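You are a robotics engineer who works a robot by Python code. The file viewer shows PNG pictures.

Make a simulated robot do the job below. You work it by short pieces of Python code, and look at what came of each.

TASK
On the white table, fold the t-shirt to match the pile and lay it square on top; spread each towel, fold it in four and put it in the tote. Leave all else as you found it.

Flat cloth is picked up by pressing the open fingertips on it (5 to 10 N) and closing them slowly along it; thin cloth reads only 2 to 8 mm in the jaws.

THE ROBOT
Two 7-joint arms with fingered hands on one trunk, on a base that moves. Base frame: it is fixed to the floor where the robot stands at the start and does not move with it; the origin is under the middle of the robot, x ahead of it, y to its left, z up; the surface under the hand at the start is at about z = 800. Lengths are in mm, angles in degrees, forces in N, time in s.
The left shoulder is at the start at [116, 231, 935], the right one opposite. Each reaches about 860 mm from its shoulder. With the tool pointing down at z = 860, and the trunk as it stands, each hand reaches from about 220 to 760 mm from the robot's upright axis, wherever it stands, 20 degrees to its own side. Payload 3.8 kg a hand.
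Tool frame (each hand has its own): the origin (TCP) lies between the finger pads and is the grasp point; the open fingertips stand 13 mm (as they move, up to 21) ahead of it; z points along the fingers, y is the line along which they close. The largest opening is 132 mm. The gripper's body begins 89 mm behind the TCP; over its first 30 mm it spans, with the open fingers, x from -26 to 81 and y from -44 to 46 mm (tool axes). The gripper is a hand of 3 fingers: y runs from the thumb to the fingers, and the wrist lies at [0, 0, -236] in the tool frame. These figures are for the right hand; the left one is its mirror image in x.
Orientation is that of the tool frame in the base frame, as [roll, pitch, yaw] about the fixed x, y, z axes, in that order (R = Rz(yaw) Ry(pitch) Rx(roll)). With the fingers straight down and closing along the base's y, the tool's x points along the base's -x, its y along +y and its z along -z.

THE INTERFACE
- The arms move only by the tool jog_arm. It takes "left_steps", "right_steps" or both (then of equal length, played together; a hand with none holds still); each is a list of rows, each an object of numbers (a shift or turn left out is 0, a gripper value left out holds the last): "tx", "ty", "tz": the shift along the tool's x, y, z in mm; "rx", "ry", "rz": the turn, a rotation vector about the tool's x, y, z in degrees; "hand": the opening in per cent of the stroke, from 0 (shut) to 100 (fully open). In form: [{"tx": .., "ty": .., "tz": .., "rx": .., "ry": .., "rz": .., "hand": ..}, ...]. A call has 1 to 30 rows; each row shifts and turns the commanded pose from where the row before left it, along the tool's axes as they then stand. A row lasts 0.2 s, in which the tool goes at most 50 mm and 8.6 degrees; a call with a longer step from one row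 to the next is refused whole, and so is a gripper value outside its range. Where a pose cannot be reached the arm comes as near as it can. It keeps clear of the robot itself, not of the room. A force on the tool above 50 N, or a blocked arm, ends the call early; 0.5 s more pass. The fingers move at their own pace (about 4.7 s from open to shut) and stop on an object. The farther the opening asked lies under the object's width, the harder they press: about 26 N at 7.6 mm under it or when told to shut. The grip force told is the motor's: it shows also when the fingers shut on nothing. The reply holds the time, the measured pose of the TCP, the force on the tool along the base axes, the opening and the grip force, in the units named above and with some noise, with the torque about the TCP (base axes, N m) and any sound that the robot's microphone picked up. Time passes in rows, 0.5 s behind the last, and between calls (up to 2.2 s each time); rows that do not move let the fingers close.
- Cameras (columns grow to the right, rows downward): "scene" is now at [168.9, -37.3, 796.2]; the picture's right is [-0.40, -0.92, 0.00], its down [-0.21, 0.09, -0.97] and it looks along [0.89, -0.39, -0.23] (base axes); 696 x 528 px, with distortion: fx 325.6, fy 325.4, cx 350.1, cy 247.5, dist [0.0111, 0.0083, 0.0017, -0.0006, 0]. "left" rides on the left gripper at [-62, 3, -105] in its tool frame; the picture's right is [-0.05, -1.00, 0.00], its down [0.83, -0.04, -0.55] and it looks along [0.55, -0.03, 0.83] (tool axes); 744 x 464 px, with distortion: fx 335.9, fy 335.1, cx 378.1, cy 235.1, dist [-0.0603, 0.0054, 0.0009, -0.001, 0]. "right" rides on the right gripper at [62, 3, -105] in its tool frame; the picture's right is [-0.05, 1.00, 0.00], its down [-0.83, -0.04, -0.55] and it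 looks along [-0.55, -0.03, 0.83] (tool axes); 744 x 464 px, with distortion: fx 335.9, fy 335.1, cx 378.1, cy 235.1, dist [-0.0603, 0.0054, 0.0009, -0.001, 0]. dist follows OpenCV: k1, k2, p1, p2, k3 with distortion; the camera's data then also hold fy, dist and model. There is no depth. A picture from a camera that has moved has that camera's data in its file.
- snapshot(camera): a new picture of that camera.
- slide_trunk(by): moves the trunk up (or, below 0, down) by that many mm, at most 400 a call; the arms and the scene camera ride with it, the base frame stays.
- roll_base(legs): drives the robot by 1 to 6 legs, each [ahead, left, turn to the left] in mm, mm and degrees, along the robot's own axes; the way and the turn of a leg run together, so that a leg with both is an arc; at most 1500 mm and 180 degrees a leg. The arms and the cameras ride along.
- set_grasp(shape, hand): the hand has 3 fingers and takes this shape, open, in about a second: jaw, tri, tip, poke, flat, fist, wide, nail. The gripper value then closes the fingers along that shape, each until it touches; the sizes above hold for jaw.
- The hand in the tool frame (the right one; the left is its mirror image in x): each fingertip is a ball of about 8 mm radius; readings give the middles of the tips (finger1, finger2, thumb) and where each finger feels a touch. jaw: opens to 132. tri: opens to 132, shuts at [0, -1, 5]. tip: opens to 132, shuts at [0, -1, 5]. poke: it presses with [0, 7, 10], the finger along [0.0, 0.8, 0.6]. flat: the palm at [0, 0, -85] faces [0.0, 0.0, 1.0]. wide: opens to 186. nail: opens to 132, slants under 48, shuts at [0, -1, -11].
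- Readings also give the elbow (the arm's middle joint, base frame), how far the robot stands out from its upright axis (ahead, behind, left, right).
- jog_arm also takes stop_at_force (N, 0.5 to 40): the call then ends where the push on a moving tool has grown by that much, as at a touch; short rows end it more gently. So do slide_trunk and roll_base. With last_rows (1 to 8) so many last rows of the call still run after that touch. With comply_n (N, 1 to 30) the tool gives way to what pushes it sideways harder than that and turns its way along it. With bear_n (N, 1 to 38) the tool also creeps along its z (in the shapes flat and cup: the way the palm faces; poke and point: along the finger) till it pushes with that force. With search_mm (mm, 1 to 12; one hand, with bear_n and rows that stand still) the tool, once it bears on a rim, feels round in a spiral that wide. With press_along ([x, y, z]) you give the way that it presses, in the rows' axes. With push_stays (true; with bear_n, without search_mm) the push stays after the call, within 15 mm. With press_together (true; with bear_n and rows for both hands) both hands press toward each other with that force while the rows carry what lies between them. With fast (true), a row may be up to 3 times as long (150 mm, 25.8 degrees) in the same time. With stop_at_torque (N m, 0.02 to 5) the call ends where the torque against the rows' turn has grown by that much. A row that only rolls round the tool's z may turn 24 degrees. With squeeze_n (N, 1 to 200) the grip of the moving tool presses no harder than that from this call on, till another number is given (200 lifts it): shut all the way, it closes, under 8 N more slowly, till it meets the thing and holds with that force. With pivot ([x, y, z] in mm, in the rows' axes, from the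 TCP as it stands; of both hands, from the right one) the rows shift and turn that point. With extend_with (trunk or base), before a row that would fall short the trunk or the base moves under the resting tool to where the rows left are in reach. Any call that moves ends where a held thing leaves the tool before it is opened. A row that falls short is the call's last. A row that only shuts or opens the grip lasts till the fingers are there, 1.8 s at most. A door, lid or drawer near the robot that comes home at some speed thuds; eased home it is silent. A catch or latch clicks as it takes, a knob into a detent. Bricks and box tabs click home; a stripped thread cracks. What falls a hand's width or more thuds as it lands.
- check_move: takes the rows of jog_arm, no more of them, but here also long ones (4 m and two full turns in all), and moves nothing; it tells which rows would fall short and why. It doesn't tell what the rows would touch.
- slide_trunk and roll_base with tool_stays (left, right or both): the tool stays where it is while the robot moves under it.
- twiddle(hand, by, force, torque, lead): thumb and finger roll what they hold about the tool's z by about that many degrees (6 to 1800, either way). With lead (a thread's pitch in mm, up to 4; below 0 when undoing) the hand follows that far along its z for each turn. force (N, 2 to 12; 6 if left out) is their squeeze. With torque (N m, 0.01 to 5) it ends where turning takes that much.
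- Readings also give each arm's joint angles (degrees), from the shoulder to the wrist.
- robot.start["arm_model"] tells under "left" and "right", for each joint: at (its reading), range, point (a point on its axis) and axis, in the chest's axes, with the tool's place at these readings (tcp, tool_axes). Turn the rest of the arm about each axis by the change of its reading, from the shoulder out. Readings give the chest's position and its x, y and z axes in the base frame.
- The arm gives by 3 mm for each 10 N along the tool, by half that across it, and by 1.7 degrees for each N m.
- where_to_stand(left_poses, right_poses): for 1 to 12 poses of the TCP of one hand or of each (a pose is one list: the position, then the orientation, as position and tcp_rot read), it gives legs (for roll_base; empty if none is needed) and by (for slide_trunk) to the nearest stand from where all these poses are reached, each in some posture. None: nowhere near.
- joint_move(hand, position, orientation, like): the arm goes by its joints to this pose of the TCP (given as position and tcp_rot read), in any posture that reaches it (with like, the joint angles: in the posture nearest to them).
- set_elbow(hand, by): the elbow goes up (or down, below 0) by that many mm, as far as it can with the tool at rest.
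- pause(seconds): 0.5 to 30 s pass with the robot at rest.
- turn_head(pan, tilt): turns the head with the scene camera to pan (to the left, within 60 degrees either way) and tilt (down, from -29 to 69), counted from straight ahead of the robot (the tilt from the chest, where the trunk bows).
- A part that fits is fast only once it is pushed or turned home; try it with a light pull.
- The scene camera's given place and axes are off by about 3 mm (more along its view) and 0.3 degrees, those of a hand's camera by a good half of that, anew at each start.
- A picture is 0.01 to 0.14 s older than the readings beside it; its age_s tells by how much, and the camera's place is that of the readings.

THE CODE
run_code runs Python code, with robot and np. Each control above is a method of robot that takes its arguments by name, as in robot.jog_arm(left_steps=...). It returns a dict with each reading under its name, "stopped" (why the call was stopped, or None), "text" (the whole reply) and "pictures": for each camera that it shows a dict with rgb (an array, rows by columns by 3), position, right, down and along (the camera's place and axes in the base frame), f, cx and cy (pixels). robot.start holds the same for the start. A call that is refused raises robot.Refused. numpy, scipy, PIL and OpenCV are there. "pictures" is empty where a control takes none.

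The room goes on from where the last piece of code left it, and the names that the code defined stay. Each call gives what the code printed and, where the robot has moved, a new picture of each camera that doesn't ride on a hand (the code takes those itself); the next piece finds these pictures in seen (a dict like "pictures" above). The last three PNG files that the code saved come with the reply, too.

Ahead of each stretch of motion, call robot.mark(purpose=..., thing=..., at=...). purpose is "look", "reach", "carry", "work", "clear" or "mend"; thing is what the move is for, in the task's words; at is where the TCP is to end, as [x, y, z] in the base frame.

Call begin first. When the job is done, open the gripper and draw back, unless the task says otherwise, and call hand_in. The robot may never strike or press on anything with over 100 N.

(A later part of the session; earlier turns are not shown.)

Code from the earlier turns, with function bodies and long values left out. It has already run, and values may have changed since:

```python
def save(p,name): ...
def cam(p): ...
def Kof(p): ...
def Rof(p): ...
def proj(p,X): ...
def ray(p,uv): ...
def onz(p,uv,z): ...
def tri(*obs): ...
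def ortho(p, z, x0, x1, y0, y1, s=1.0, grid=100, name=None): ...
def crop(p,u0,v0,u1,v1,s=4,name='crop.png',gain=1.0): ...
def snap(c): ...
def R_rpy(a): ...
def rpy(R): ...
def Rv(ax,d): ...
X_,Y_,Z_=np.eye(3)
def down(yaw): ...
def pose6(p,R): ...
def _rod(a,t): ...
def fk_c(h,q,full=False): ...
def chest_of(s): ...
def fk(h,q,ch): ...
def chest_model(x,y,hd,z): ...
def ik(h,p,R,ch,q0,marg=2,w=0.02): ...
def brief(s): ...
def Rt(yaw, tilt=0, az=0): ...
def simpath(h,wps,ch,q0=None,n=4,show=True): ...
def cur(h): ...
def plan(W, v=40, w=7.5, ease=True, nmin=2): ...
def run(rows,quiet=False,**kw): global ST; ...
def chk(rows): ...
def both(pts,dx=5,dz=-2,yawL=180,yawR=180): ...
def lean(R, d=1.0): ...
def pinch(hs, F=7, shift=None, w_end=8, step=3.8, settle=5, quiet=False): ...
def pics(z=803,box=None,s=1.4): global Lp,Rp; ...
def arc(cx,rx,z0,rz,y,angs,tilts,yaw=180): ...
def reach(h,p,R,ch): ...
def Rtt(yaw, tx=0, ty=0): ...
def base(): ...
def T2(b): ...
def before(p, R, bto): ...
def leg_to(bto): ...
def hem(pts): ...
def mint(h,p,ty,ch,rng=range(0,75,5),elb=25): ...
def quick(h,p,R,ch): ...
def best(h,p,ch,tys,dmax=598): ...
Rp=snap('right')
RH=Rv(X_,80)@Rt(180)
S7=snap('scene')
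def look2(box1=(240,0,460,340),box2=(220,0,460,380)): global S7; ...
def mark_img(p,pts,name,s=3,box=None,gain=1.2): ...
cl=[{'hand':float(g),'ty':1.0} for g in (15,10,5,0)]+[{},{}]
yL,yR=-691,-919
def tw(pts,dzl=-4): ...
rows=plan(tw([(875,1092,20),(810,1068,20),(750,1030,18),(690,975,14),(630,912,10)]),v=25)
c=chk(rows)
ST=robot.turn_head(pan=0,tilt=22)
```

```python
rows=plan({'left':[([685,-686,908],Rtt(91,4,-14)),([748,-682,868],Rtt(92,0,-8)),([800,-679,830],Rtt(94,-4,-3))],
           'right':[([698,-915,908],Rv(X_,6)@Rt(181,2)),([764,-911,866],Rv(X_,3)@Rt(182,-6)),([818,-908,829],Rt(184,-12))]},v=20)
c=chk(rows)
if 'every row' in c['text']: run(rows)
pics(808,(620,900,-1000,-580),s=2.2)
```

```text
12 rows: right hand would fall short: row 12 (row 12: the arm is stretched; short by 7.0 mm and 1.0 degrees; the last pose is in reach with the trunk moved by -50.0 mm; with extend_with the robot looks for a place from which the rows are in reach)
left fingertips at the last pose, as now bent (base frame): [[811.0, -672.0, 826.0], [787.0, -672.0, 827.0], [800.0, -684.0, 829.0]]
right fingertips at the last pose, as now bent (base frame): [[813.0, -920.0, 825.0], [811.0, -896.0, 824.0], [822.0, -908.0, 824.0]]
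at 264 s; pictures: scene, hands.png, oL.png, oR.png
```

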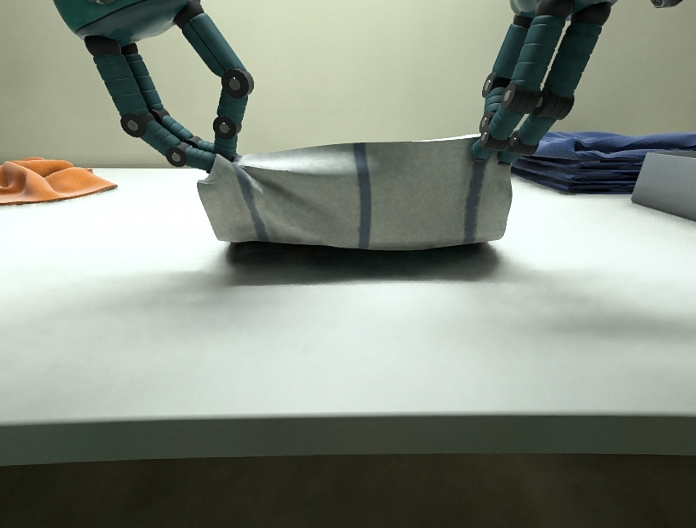

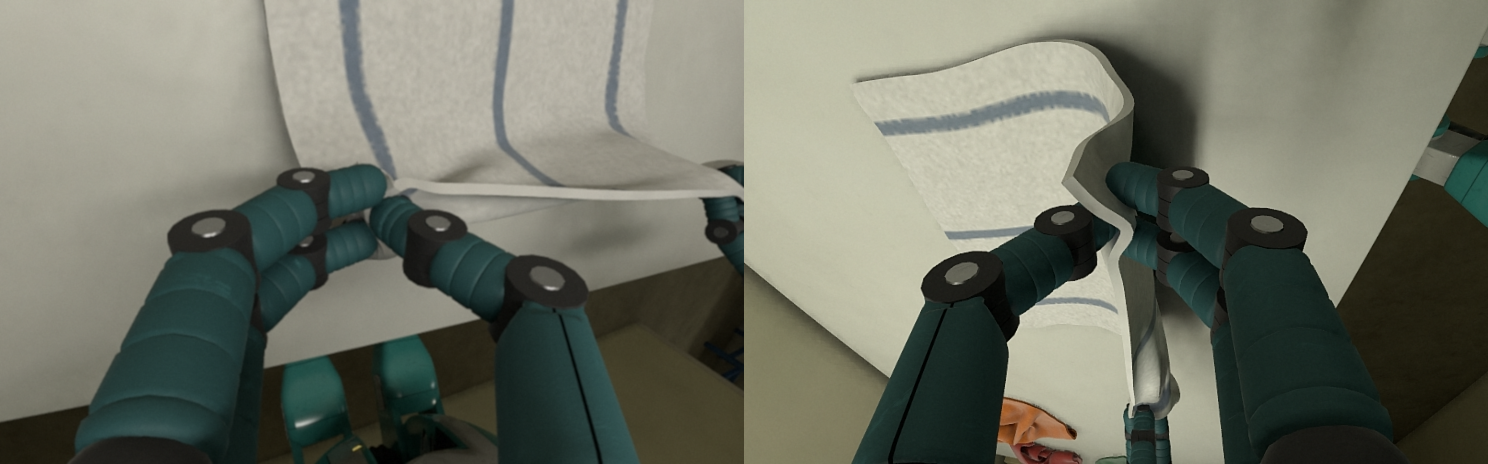

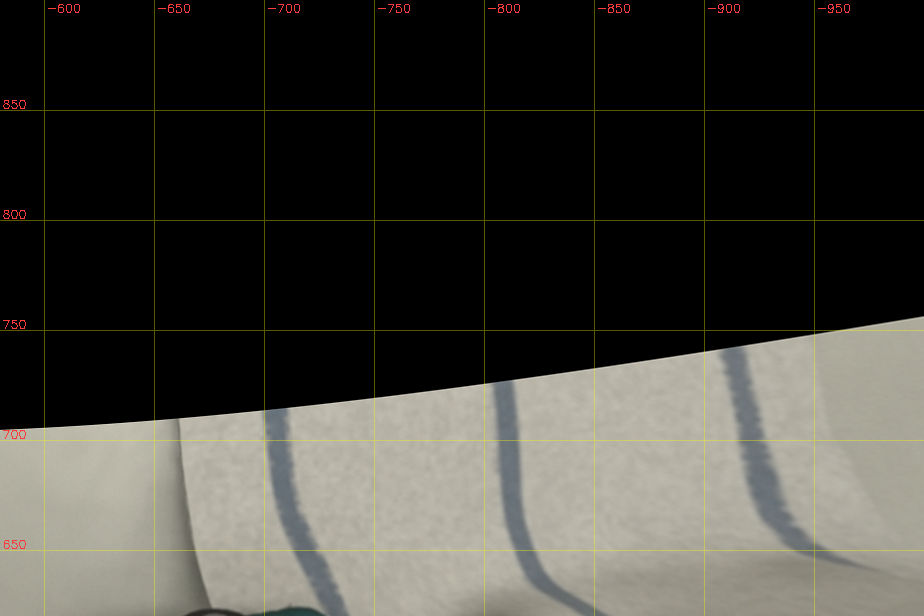

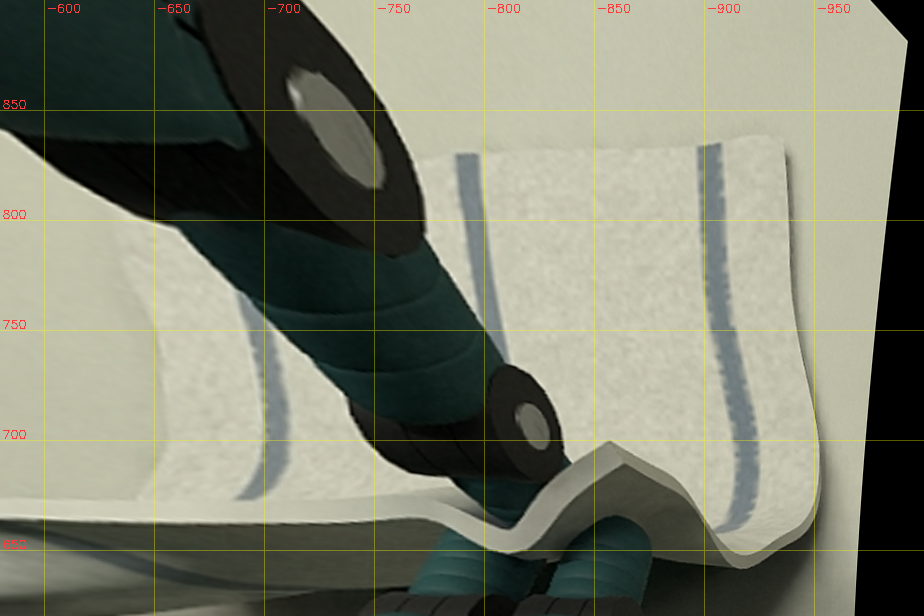

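```python
rows=plan({'left':[([685,-686,908],Rtt(91,4,-14)),([748,-684,868],Rtt(92,2,-8)),([800,-683,830],Rtt(94,0,-3))],
           'right':[([698,-915,908],Rv(X_,6)@Rt(181,4)),([764,-911,866],Rv(X_,3)@Rt(182,0)),([816,-909,829],Rt(184,-3))]},v=20)
c=chk(rows)
if 'every row' in c['text']: run(rows)
pics(808,(620,900,-1000,-580),s=2.2)
```

```text
12 rows: every row is in reach
left fingertips at the last pose, as now bent (base frame): [[811.0, -677.0, 826.0], [787.0, -676.0, 826.0], [800.0, -688.0, 829.0]]
right fingertips at the last pose, as now bent (base frame): [[811.0, -922.0, 824.0], [810.0, -898.0, 823.0], [821.0, -909.0, 824.0]]
t=266.5 stopped=None base=[157.6, -801.2, -0.1] chest=[200.4, -795.8, 1072.7] bow=26.9
 left: p=[799.6, -682.6, 829.9] rot=[-176.9, -0.2, -176.0] F=[0.3, -2.9, 0.1] w=5.0 gf=26.0 q=[112.1, 42.7, -78.9, 61.5, -84.0, 84.0, -43.1]
 right: p=[815.7, -908.1, 829.0] rot=[176.7, 0.4, -86.0] F=[-0.3, 3.2, -0.1] w=0.0 gf=25.9 q=[109.5, 33.5, -67.3, 45.6, 85.6, -94.0, -148.6]
left joints allow a turn about the tool's z of: [120.0, -220.0] | right joints allow a turn about the tool's z of: [320.0, -20.0]
at 266 s; pictures: scene, hands.png, oL.png, oR.png
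```

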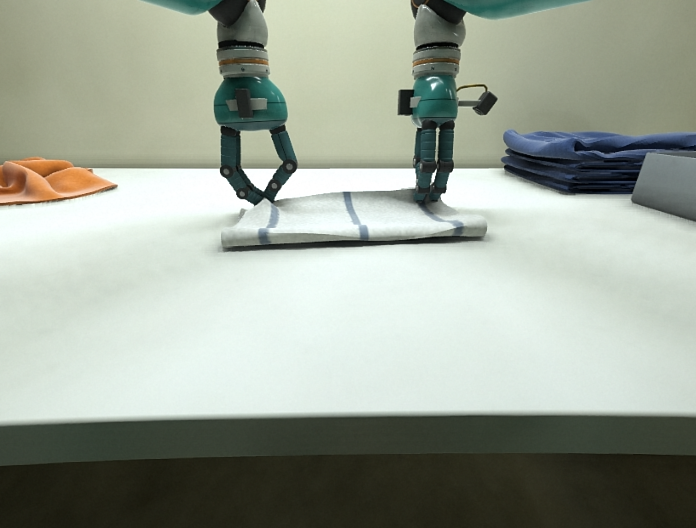

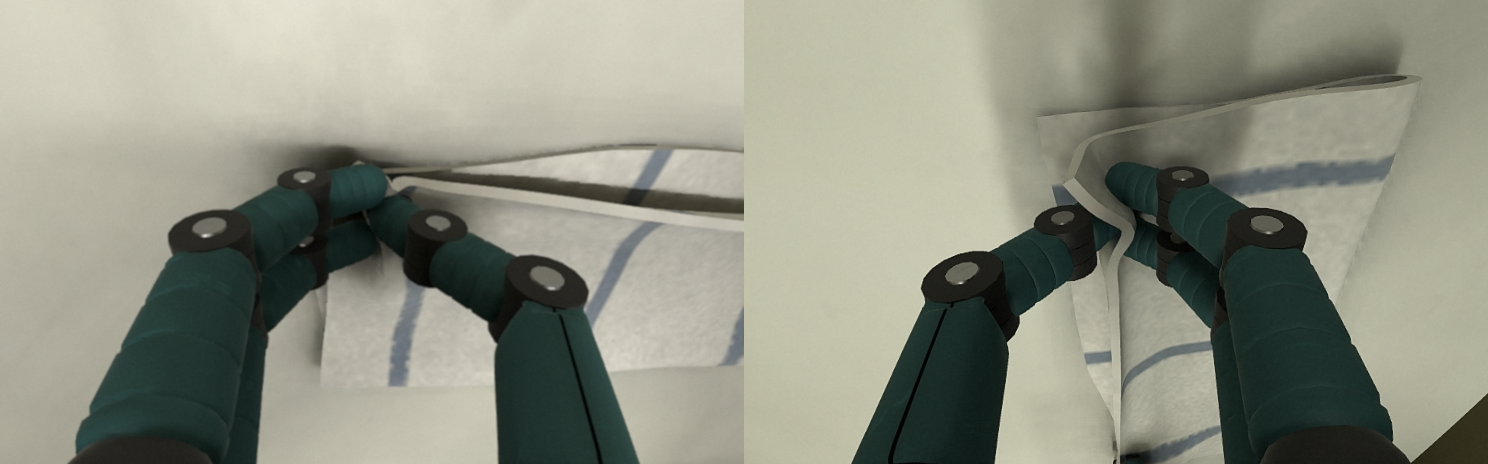

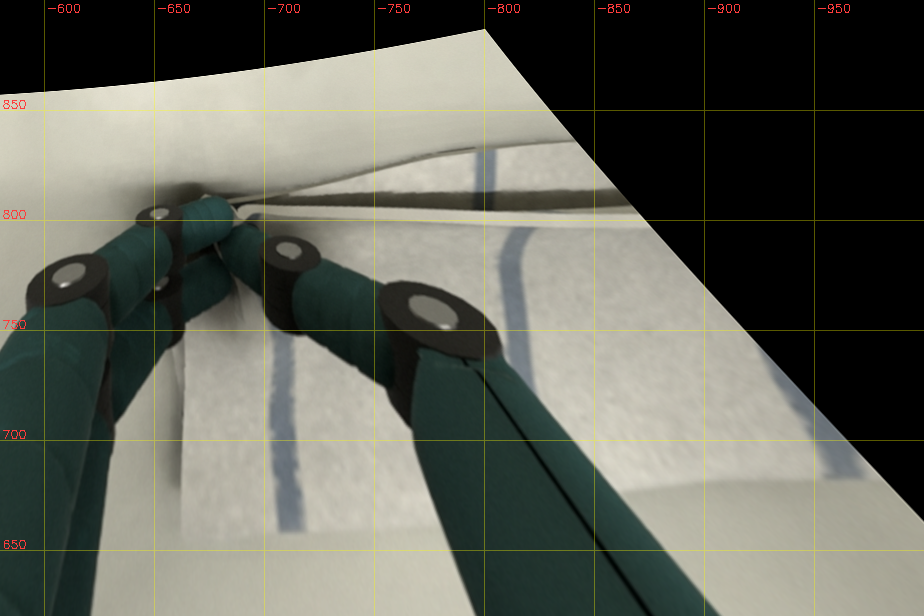

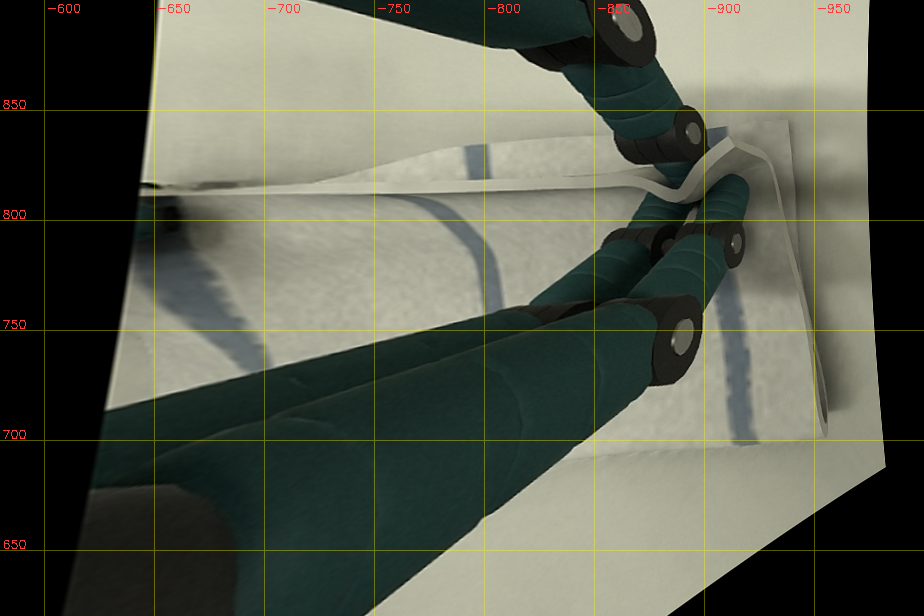

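```python
def unpinch(hs,to,shift,F=2.5,settle=4):
    run({h:[{}]*settle for h in hs},bear_n=F,quiet=True)
    rows={}
    n=int(np.ceil(max(to.values())/4.0))
    for h in hs:
        w0=ST[h+'_grip_width'];ws=np.linspace(w0,to[h]*1.32,n+1)
        rows[h]=[{'hand':float(max(ws[i+1],13)/1.32),'ty':float(-shift.get(h,0)*(ws[i+1]-ws[i])/2)} for i in range(n)]+[{}]
    run(rows,bear_n=F)
run(plan({'left':[([800,-683,823],None)],'right':[([818,-909,821],None)]},v=10),quiet=True)
robot.mark(purpose="clear", thing="striped towel", at=[760,-800,930])
unpinch(['left','right'],{'left':24,'right':16},{'left':-1,'right':1})
pl=cur('left')[0];pr=cur('right')[0]
rows=plan({'left':[(pl+[0,4,8],None),(pl+[0,12,30],None),([780,-600,960],Rt(120))],
           'right':[(pr+[14,0,6],Rt(184,3)),(pr+[22,0,25],Rt(184,8)),([755,-830,960],Rt(130))]},v=25)
c=chk(rows)
if 'every row' in c['text']: run(rows)
pics(808,(600,900,-1000,-580),s=2.2)
```

```text
t=270.4 stopped=None base=[157.6, -801.2, -0.1] chest=[200.3, -795.9, 1072.7] bow=26.9
 left: p=[799.1, -669.4, 821.3] rot=[-176.9, -0.1, -176.0] F=[0.1, -0.7, 0.7] w=27.0 gf=8.0 q=[110.8, 44.4, -79.0, 62.7, -84.4, 83.1, -43.7]
 right: p=[827.6, -908.8, 816.4] rot=[176.8, 0.4, -86.0] F=[-0.1, 0.7, 1.3] w=20.3 gf=7.8 q=[109.8, 29.7, -67.6, 37.2, 84.6, -92.6, -153.2]
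left joints allow a turn about the tool's z of: [120.0, -220.0] | right joints allow a turn about the tool's z of: [320.0, -20.0]
11 rows: every row is in reach
left fingertips at the last pose, as now bent (base frame): [[785.0, -582.0, 956.0], [764.0, -594.0, 956.0], [790.0, -614.0, 958.0]]
right fingertips at the last pose, as now bent (base frame): [[737.0, -827.0, 956.0], [756.0, -812.0, 956.0], [761.0, -837.0, 958.0]]
t=273.7 stopped=None base=[157.6, -801.2, -0.1] chest=[200.8, -795.8, 1072.7] bow=26.9
 left: p=[780.8, -599.2, 960.4] rot=[179.6, -0.2, -149.9] F=[0.2, -0.8, 0.0] w=34.1 gf=0.1 q=[121.6, 55.7, -76.8, 67.5, -79.8, 98.1, -20.4]
 right: p=[755.8, -830.3, 958.7] rot=[-179.8, 0.1, -140.0] F=[0.5, 0.6, 0.3] w=21.6 gf=0.1 q=[119.8, 35.4, -63.7, 64.3, 90.2, -103.8, -74.3]
left joints allow a turn about the tool's z of: [150.0, -190.0] | right joints allow a turn about the tool's z of: [240.0, -90.0]
at 274 s; pictures: scene, hands.png, oL.png, oR.png
```

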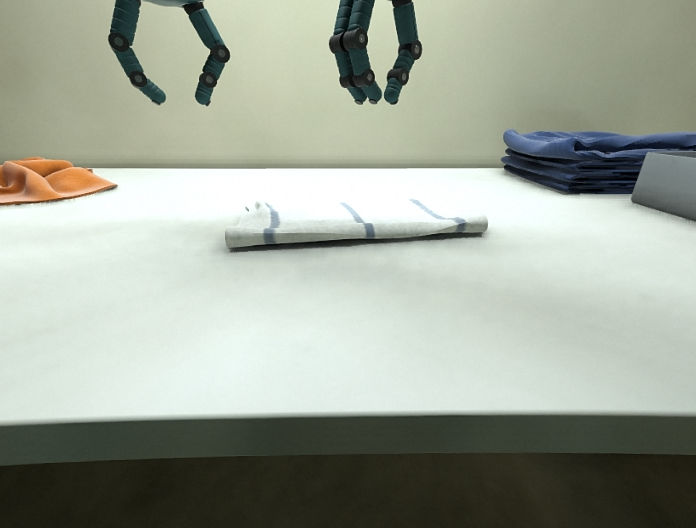

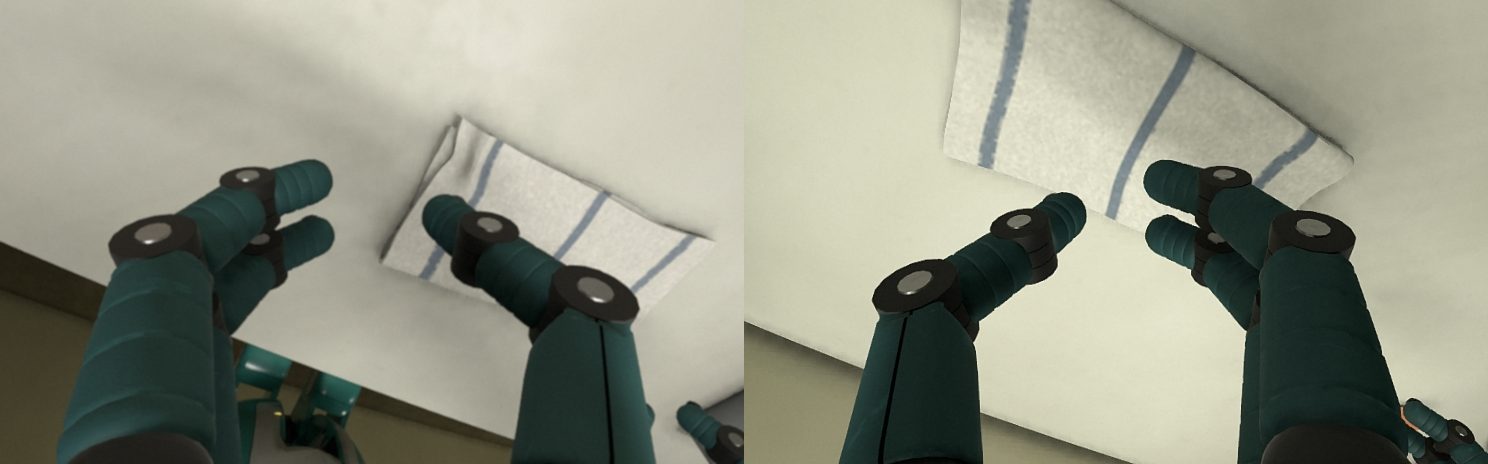

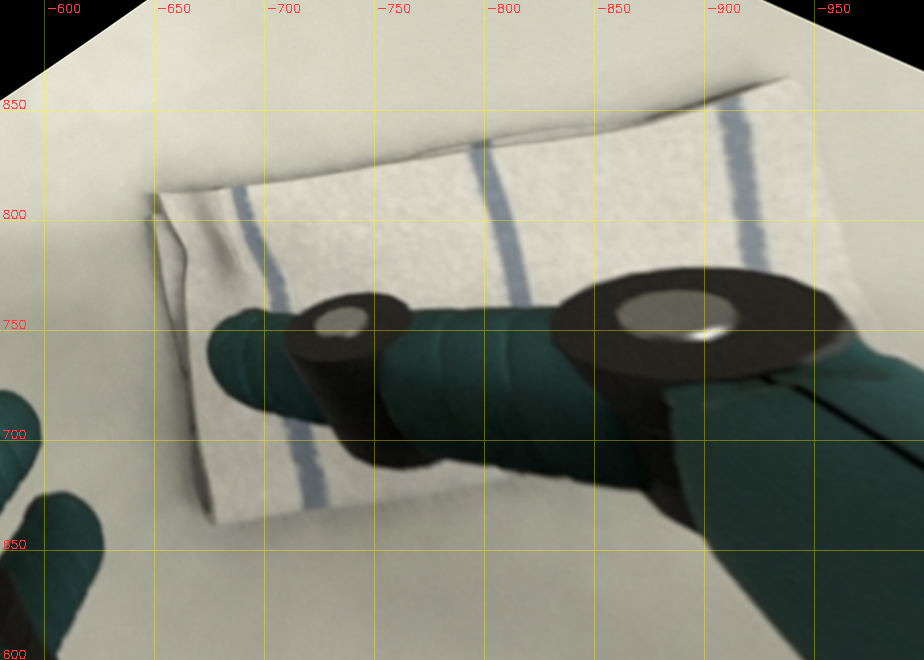

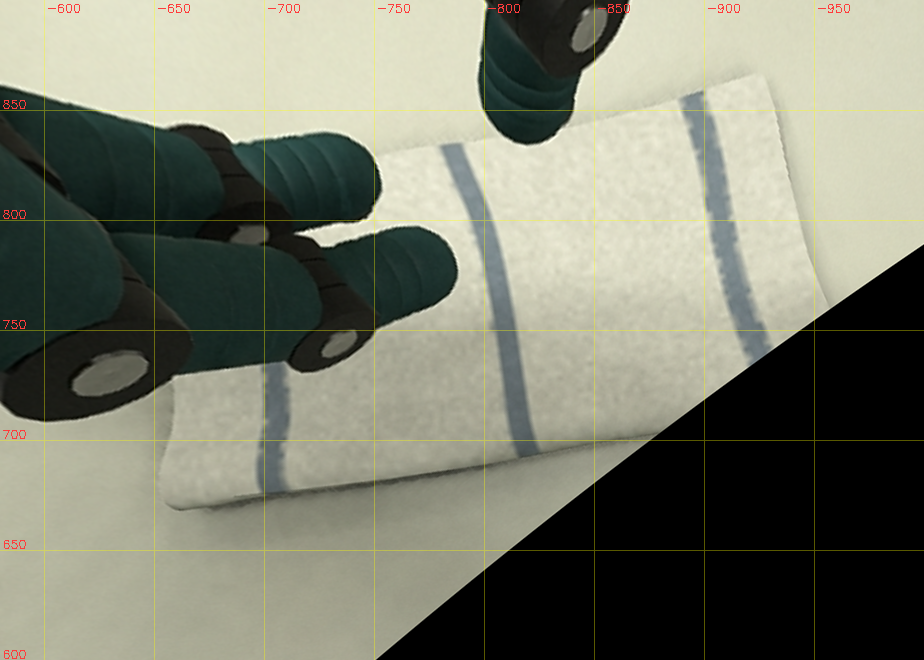

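```python
robot.mark(purpose="reach", thing="striped towel", at=[766,-801,818])
yaw=100.3
rows=plan({'right':[([766,-801,870],lean(Rt(yaw),.7),36),([766,-801,829],lean(Rt(yaw),.7))]},v=25)
c=chk(rows)
if 'every row' in c['text']:
    run(rows,quiet=True);run({'right':[{}]*2},quiet=True)
    R_a=snap('right');S_a=snap('scene');L_a=snap('left')
    robot.mark(purpose="work", thing="striped towel", at=[766,-801,818])
    pinch(['right'],F=8,w_end=14)
pics(808,(600,900,-1000,-580),s=2.2)
ortho(R_a,808,600,900,-1000,-580,s=2.2,grid=50,name='oL.png');
```

```text
7 rows: every row is in reach
right fingertips at the last pose, as now bent (base frame): [[751.0, -786.0, 825.0], [774.0, -780.0, 825.0], [769.0, -821.0, 825.0]]
pressed [([765.4, -800.9, 816.3], [-0.2, 0.1, 6.7], [-0.08, 0.09, 0.02])]
t=282.4 stopped=None base=[157.6, -801.2, -0.1] chest=[200.1, -795.8, 1072.4] bow=26.9
 left: p=[780.2, -599.4, 960.3] rot=[179.7, -0.2, -150.0] F=[0.1, -0.6, 0.0] w=34.1 gf=0.0 q=[121.6, 55.7, -76.7, 67.5, -79.8, 98.0, -20.5]
 right: p=[766.2, -799.7, 815.1] rot=[179.2, 0.1, -169.8] F=[0.2, 1.3, 8.7] w=11.2 gf=26.2 q=[108.9, 27.9, -68.1, 59.6, 82.9, -90.9, -45.8]
right joints allow a turn about the tool's z of: [220.0, -120.0]
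at 282 s; pictures: scene, hands.png, oR.png, oL.png
```

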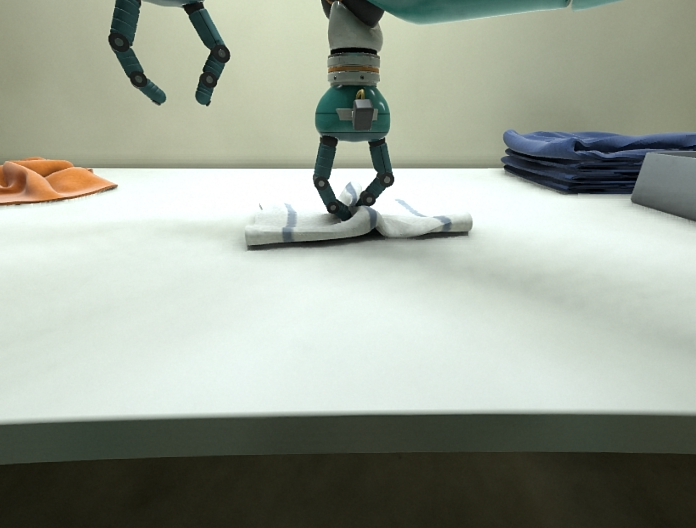

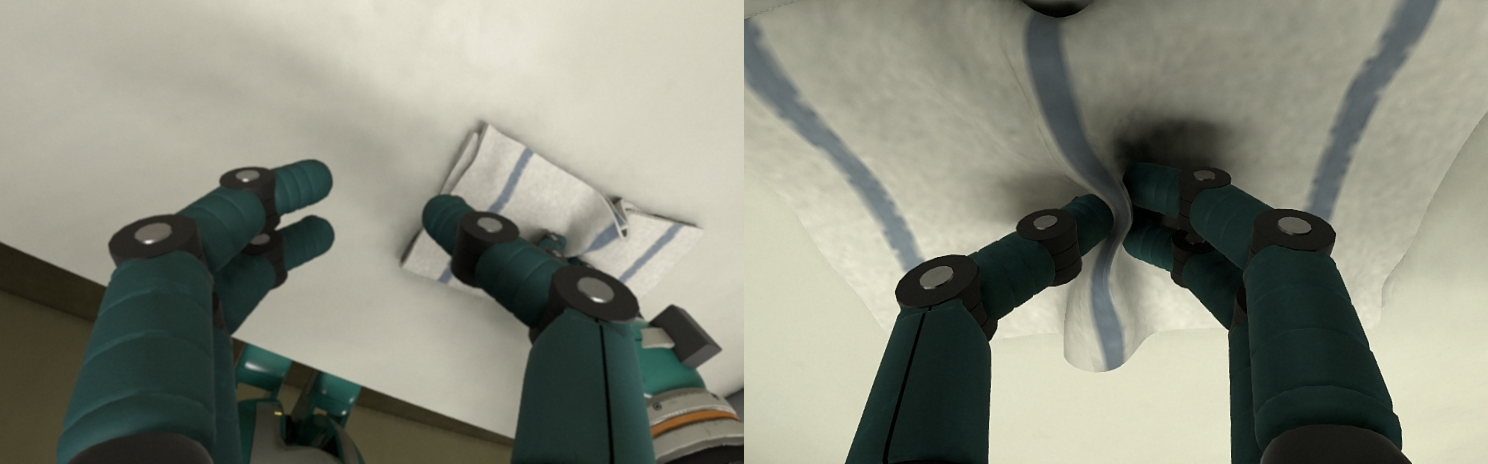

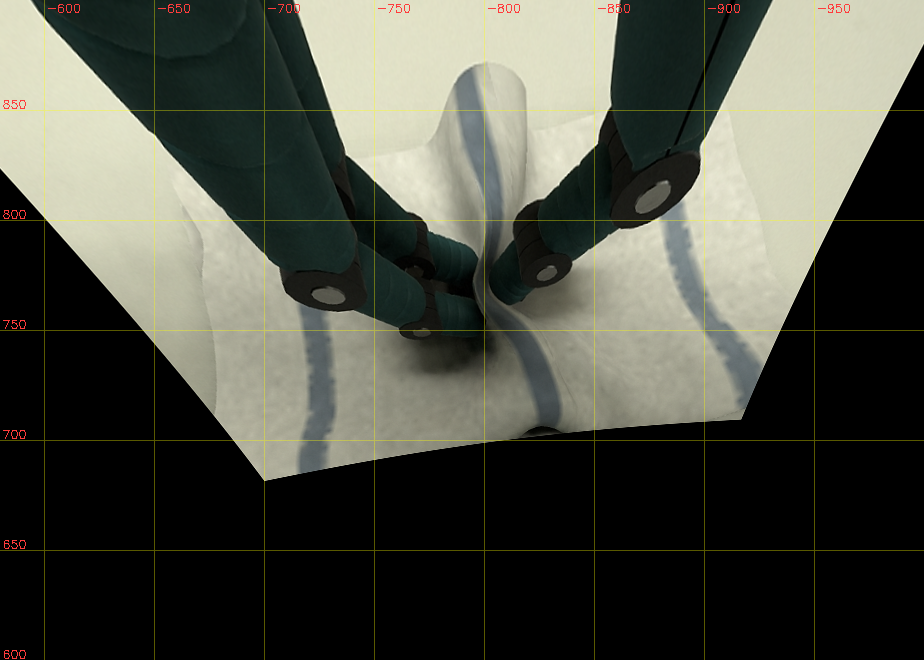

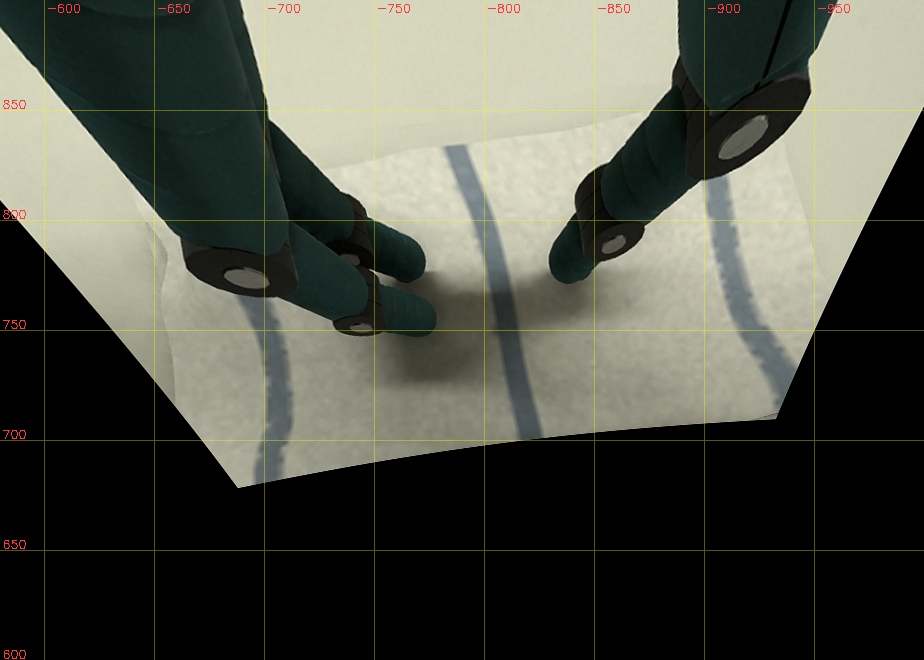

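```python
robot.mark(purpose="carry", thing="striped towel", at=[765,-1455,825])
rows=plan({'right':[([766,-800,900],Rt(99)),([762,-830,1000],Rt(95)),([745,-1040,1075],Rtt(90,3,-5))],
           'left':[([770,-600,970],Rt(115)),([750,-640,1000],Rt(105)),([730,-720,1050],Rt(90))]},v=28)
c=chk(rows)
if 'every row' in c['text']:
    run(rows)
    look2((380,20,696,300),(200,0,520,340));S_a=S7
    ST=robot.roll_base(legs=[leg_to((180,-1320,0))]);brief(ST)
pics(883,(600,950,-1700,-1200),s=2)
```

```text
17 rows: every row is in reach
left fingertips at the last pose, as now bent (base frame): [[743.0, -696.0, 1045.0], [719.0, -696.0, 1045.0], [731.0, -745.0, 1047.0]]
right fingertips at the last pose, as now bent (base frame): [[734.0, -1030.0, 1067.0], [758.0, -1031.0, 1068.0], [746.0, -1050.0, 1071.0]]
t=286.3 stopped=None base=[157.6, -801.2, -0.1] chest=[200.6, -796.0, 1072.6] bow=26.9
 left: p=[730.8, -720.2, 1050.1] rot=[-180.0, 0.0, -179.8] F=[0.0, -0.7, 0.0] w=34.1 gf=0.0 q=[134.4, 45.6, -77.1, 68.0, -72.1, 103.7, -35.4]
 right: p=[745.7, -1040.4, 1071.8] rot=[-174.8, 2.6, -179.6] F=[0.7, 1.0, -0.3] w=10.7 gf=26.1 q=[135.7, 64.0, -82.4, 72.4, 103.9, -106.7, -51.7]
left joints allow a turn about the tool's z of: [130.0, -230.0] | right joints allow a turn about the tool's z of: [230.0, -120.0]
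t=293.7 stopped=None base=[187.0, -1312.0, 0.6] chest=[226.5, -1310.9, 1072.7] bow=26.9
 left: p=[755.7, -1230.0, 1049.9] rot=[180.0, 0.0, -179.2] F=[0.3, -0.8, 0.1] w=34.1 gf=0.1 q=[134.4, 45.7, -77.1, 68.1, -72.1, 103.7, -35.4]
 right: p=[773.3, -1550.3, 1072.3] rot=[-174.7, 2.6, -179.1] F=[0.3, 0.7, -0.3] w=10.9 gf=26.5 q=[135.7, 64.0, -82.4, 72.4, 103.9, -106.8, -51.6]
at 295 s; pictures: scene, hands.png, oL.png, oR.png
```

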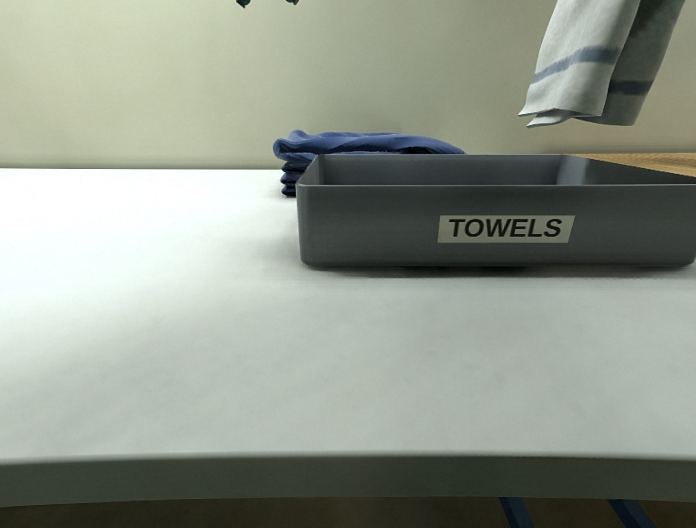

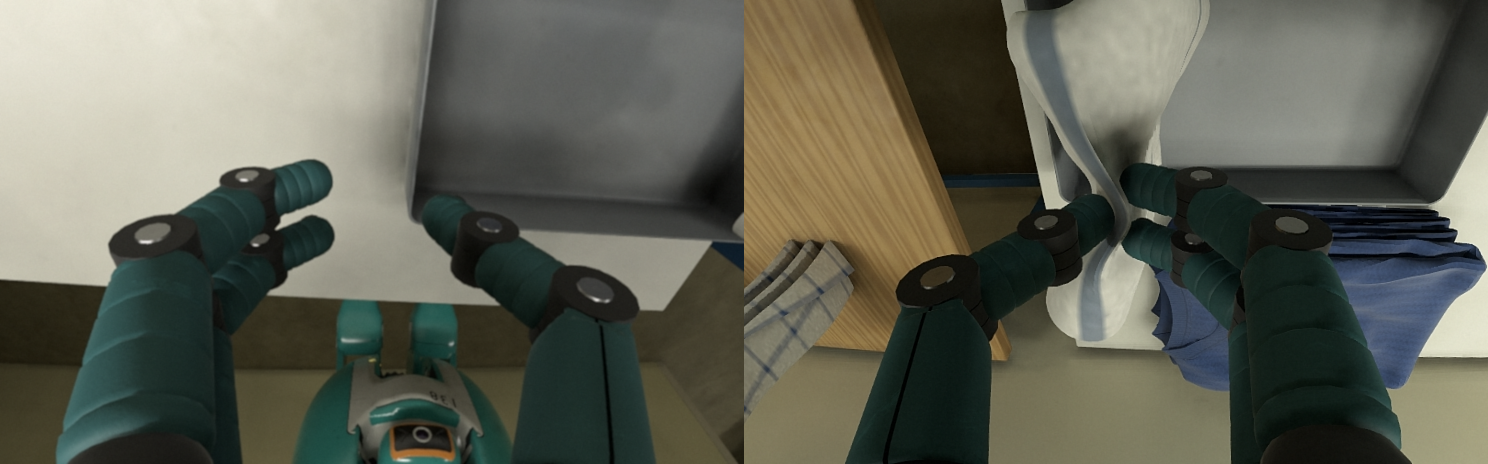

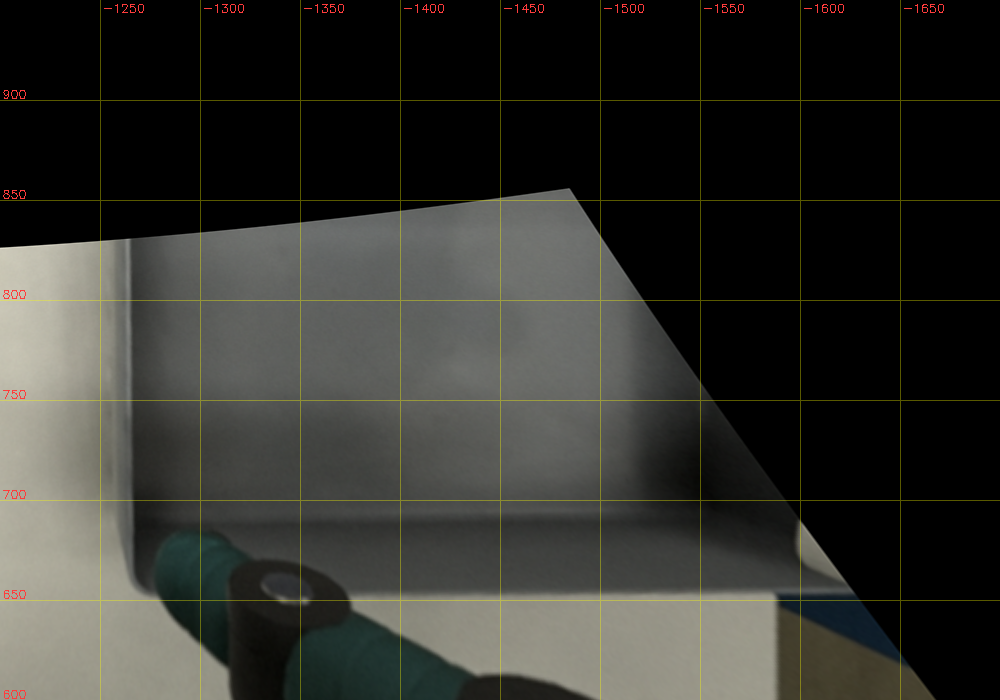

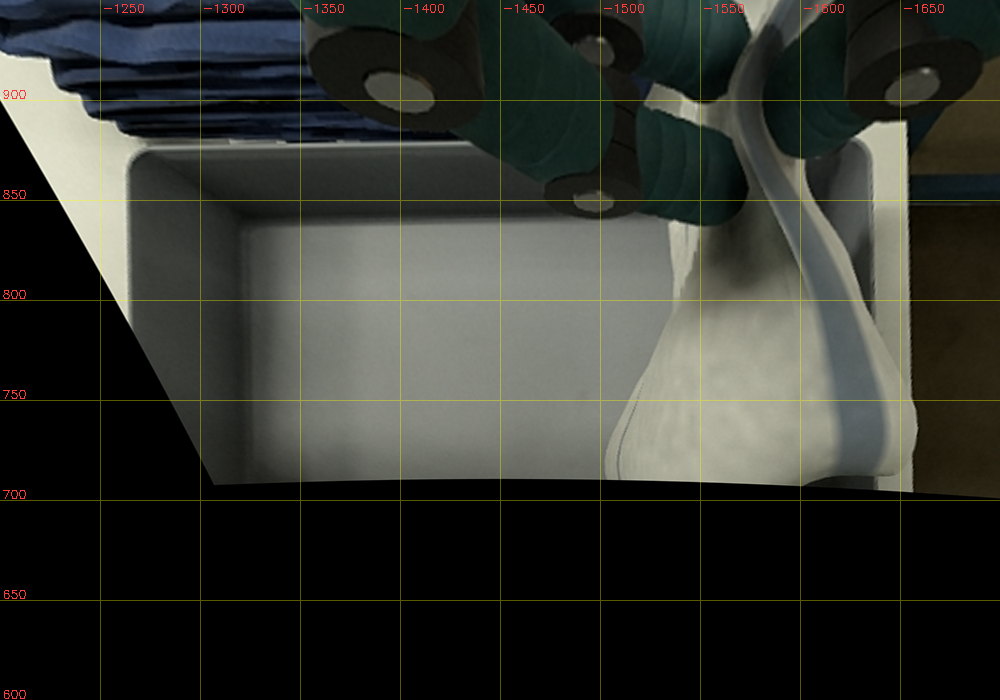

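```python
S7=snap('scene')
crop(S7,490,0,696,160,5,'crop.png',1.3)
crop(Rp,230,0,500,360,3,'crop2.png',1.2)
for uv in [(519,115),(527,126),(603,115),(575,118),(635,122)]:
    d=ray(S7,uv)[0];o=S7['position']
    print(uv,[ (o+d*(x-o[0])/d[0]).round() for x in (700,770,845)])
```

```text
(519, 115) [array([  700., -1464.,   939.]), array([  770., -1497.,   939.]), array([  845., -1532.,   939.])]
(527, 126) [array([  700., -1473.,   929.]), array([  770., -1508.,   927.]), array([  845., -1545.,   925.])]
(603, 115) [array([  700., -1540.,   938.]), array([  770., -1589.,   938.]), array([  845., -1642.,   938.])]
(575, 118) [array([  700., -1516.,   936.]), array([  770., -1559.,   935.]), array([  845., -1606.,   935.])]
(635, 122) [array([  700., -1570.,   932.]), array([  770., -1626.,   931.]), array([  845., -1685.,   929.])]
at 297 s; pictures: crop.png, crop2.png
```

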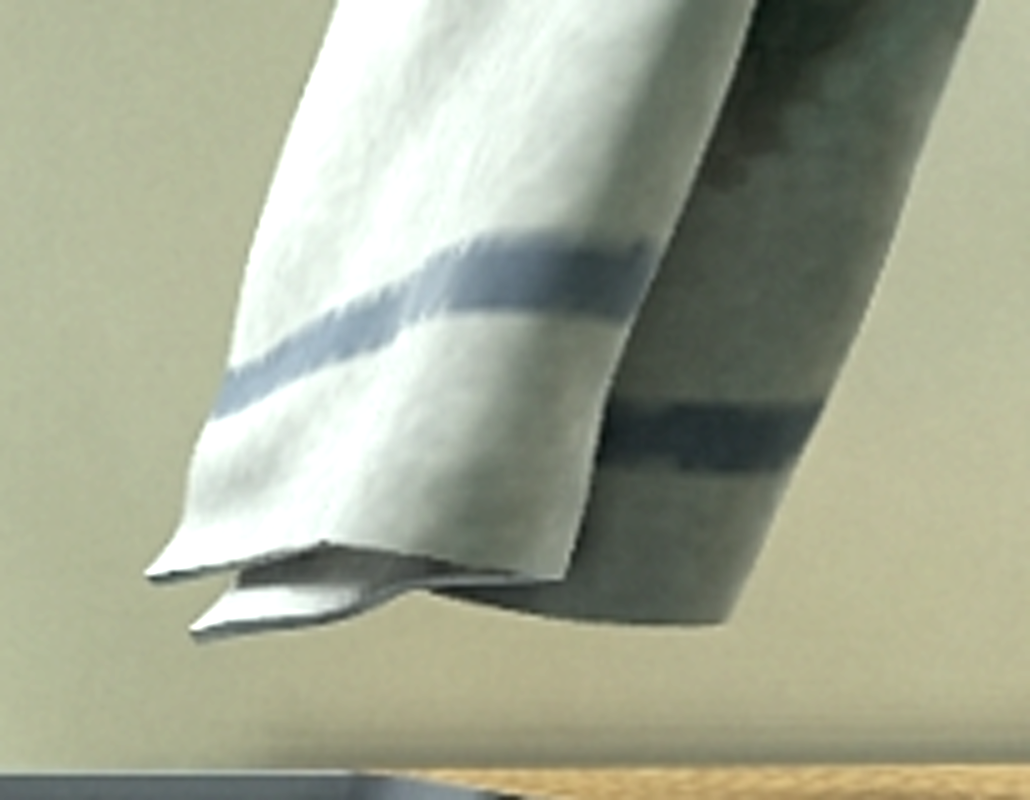

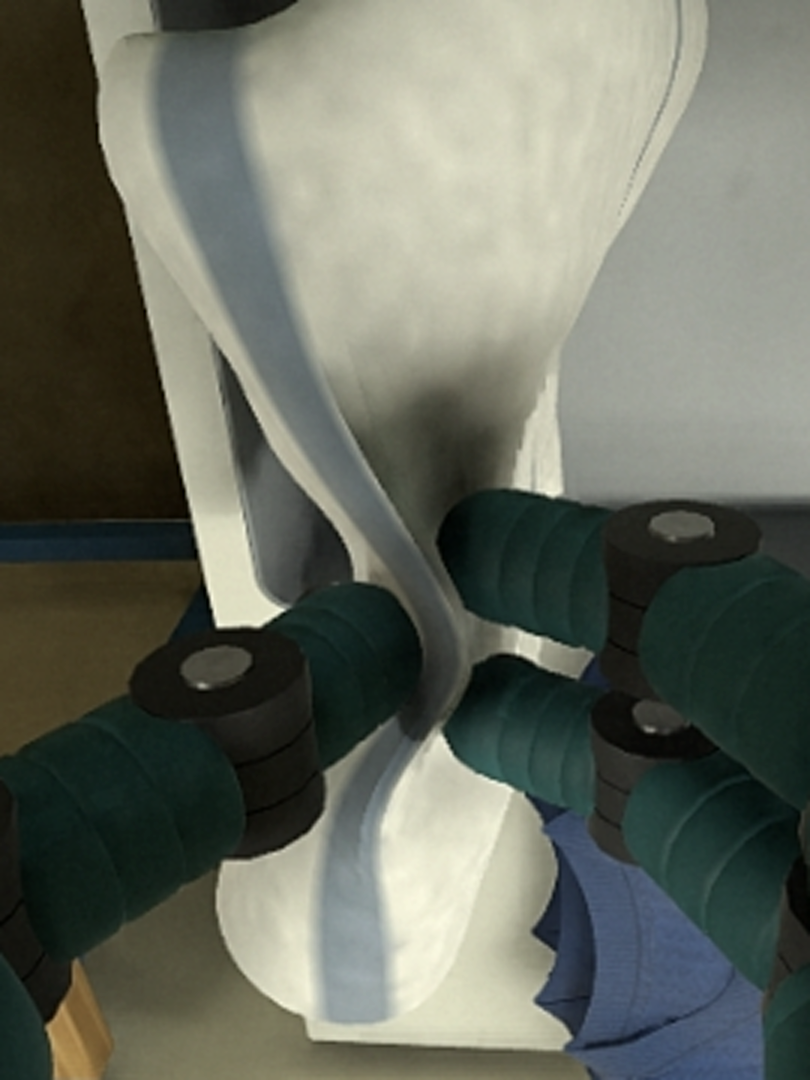

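```python
robot.mark(purpose="carry", thing="striped towel", at=[765,-1450,828])
xr=764
rows=plan({'right':[([xr,-1380,1050],Rtt(90,0,0)),([xr,-1318,1000],Rtt(90,0,3)),([xr,-1318,950],Rtt(90,0,6))],
           'left':[([730,-1100,1050],Rt(90)),([720,-1060,1050],Rt(90)),([720,-1060,1050],Rt(90))]},v=32)
c=chk(rows)
if 'every row' in c['text']:
    run(rows,quiet=True)
    rows=plan({'right':[([xr,-1365,938],Rtt(90,0,14)),([xr,-1415,903],Rtt(90,0,22)),([xr,-1442,860],Rtt(90,0,28)),([xr,-1448,832],Rtt(90,0,30))]},v=20)
    c=chk(rows)
    if 'every row' in c['text']: run(rows)
pics(815,(600,950,-1700,-1200),s=2)
```

```text
11 rows: every row is in reach
left fingertips at the last pose, as now bent (base frame): [[732.0, -1037.0, 1046.0], [708.0, -1037.0, 1046.0], [720.0, -1086.0, 1048.0]]
right fingertips at the last pose, as now bent (base frame): [[752.0, -1308.0, 948.0], [776.0, -1309.0, 948.0], [764.0, -1327.0, 947.0]]
11 rows: every row is in reach
right fingertips at the last pose, as now bent (base frame): [[752.0, -1438.0, 834.0], [776.0, -1439.0, 834.0], [764.0, -1455.0, 826.0]]
t=302.2 stopped=None base=[187.0, -1312.3, 0.6] chest=[226.4, -1311.8, 1072.6] bow=26.9
 left: p=[719.9, -1061.2, 1050.3] rot=[-179.9, 0.2, -179.7] F=[0.2, -0.7, -0.1] w=34.1 gf=0.1 q=[128.6, 72.4, -73.8, 86.5, -71.8, 106.0, -44.3]
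 right: p=[764.4, -1449.5, 833.5] rot=[150.1, -0.3, 179.9] F=[0.6, 1.1, 2.7] w=9.9 gf=26.4 q=[98.8, 66.5, -71.5, 86.4, 113.8, -65.0, -53.4]
right joints allow a turn about the tool's z of: [250.0, -120.0]
at 302 s; pictures: scene, hands.png, oL.png, oR.png
```

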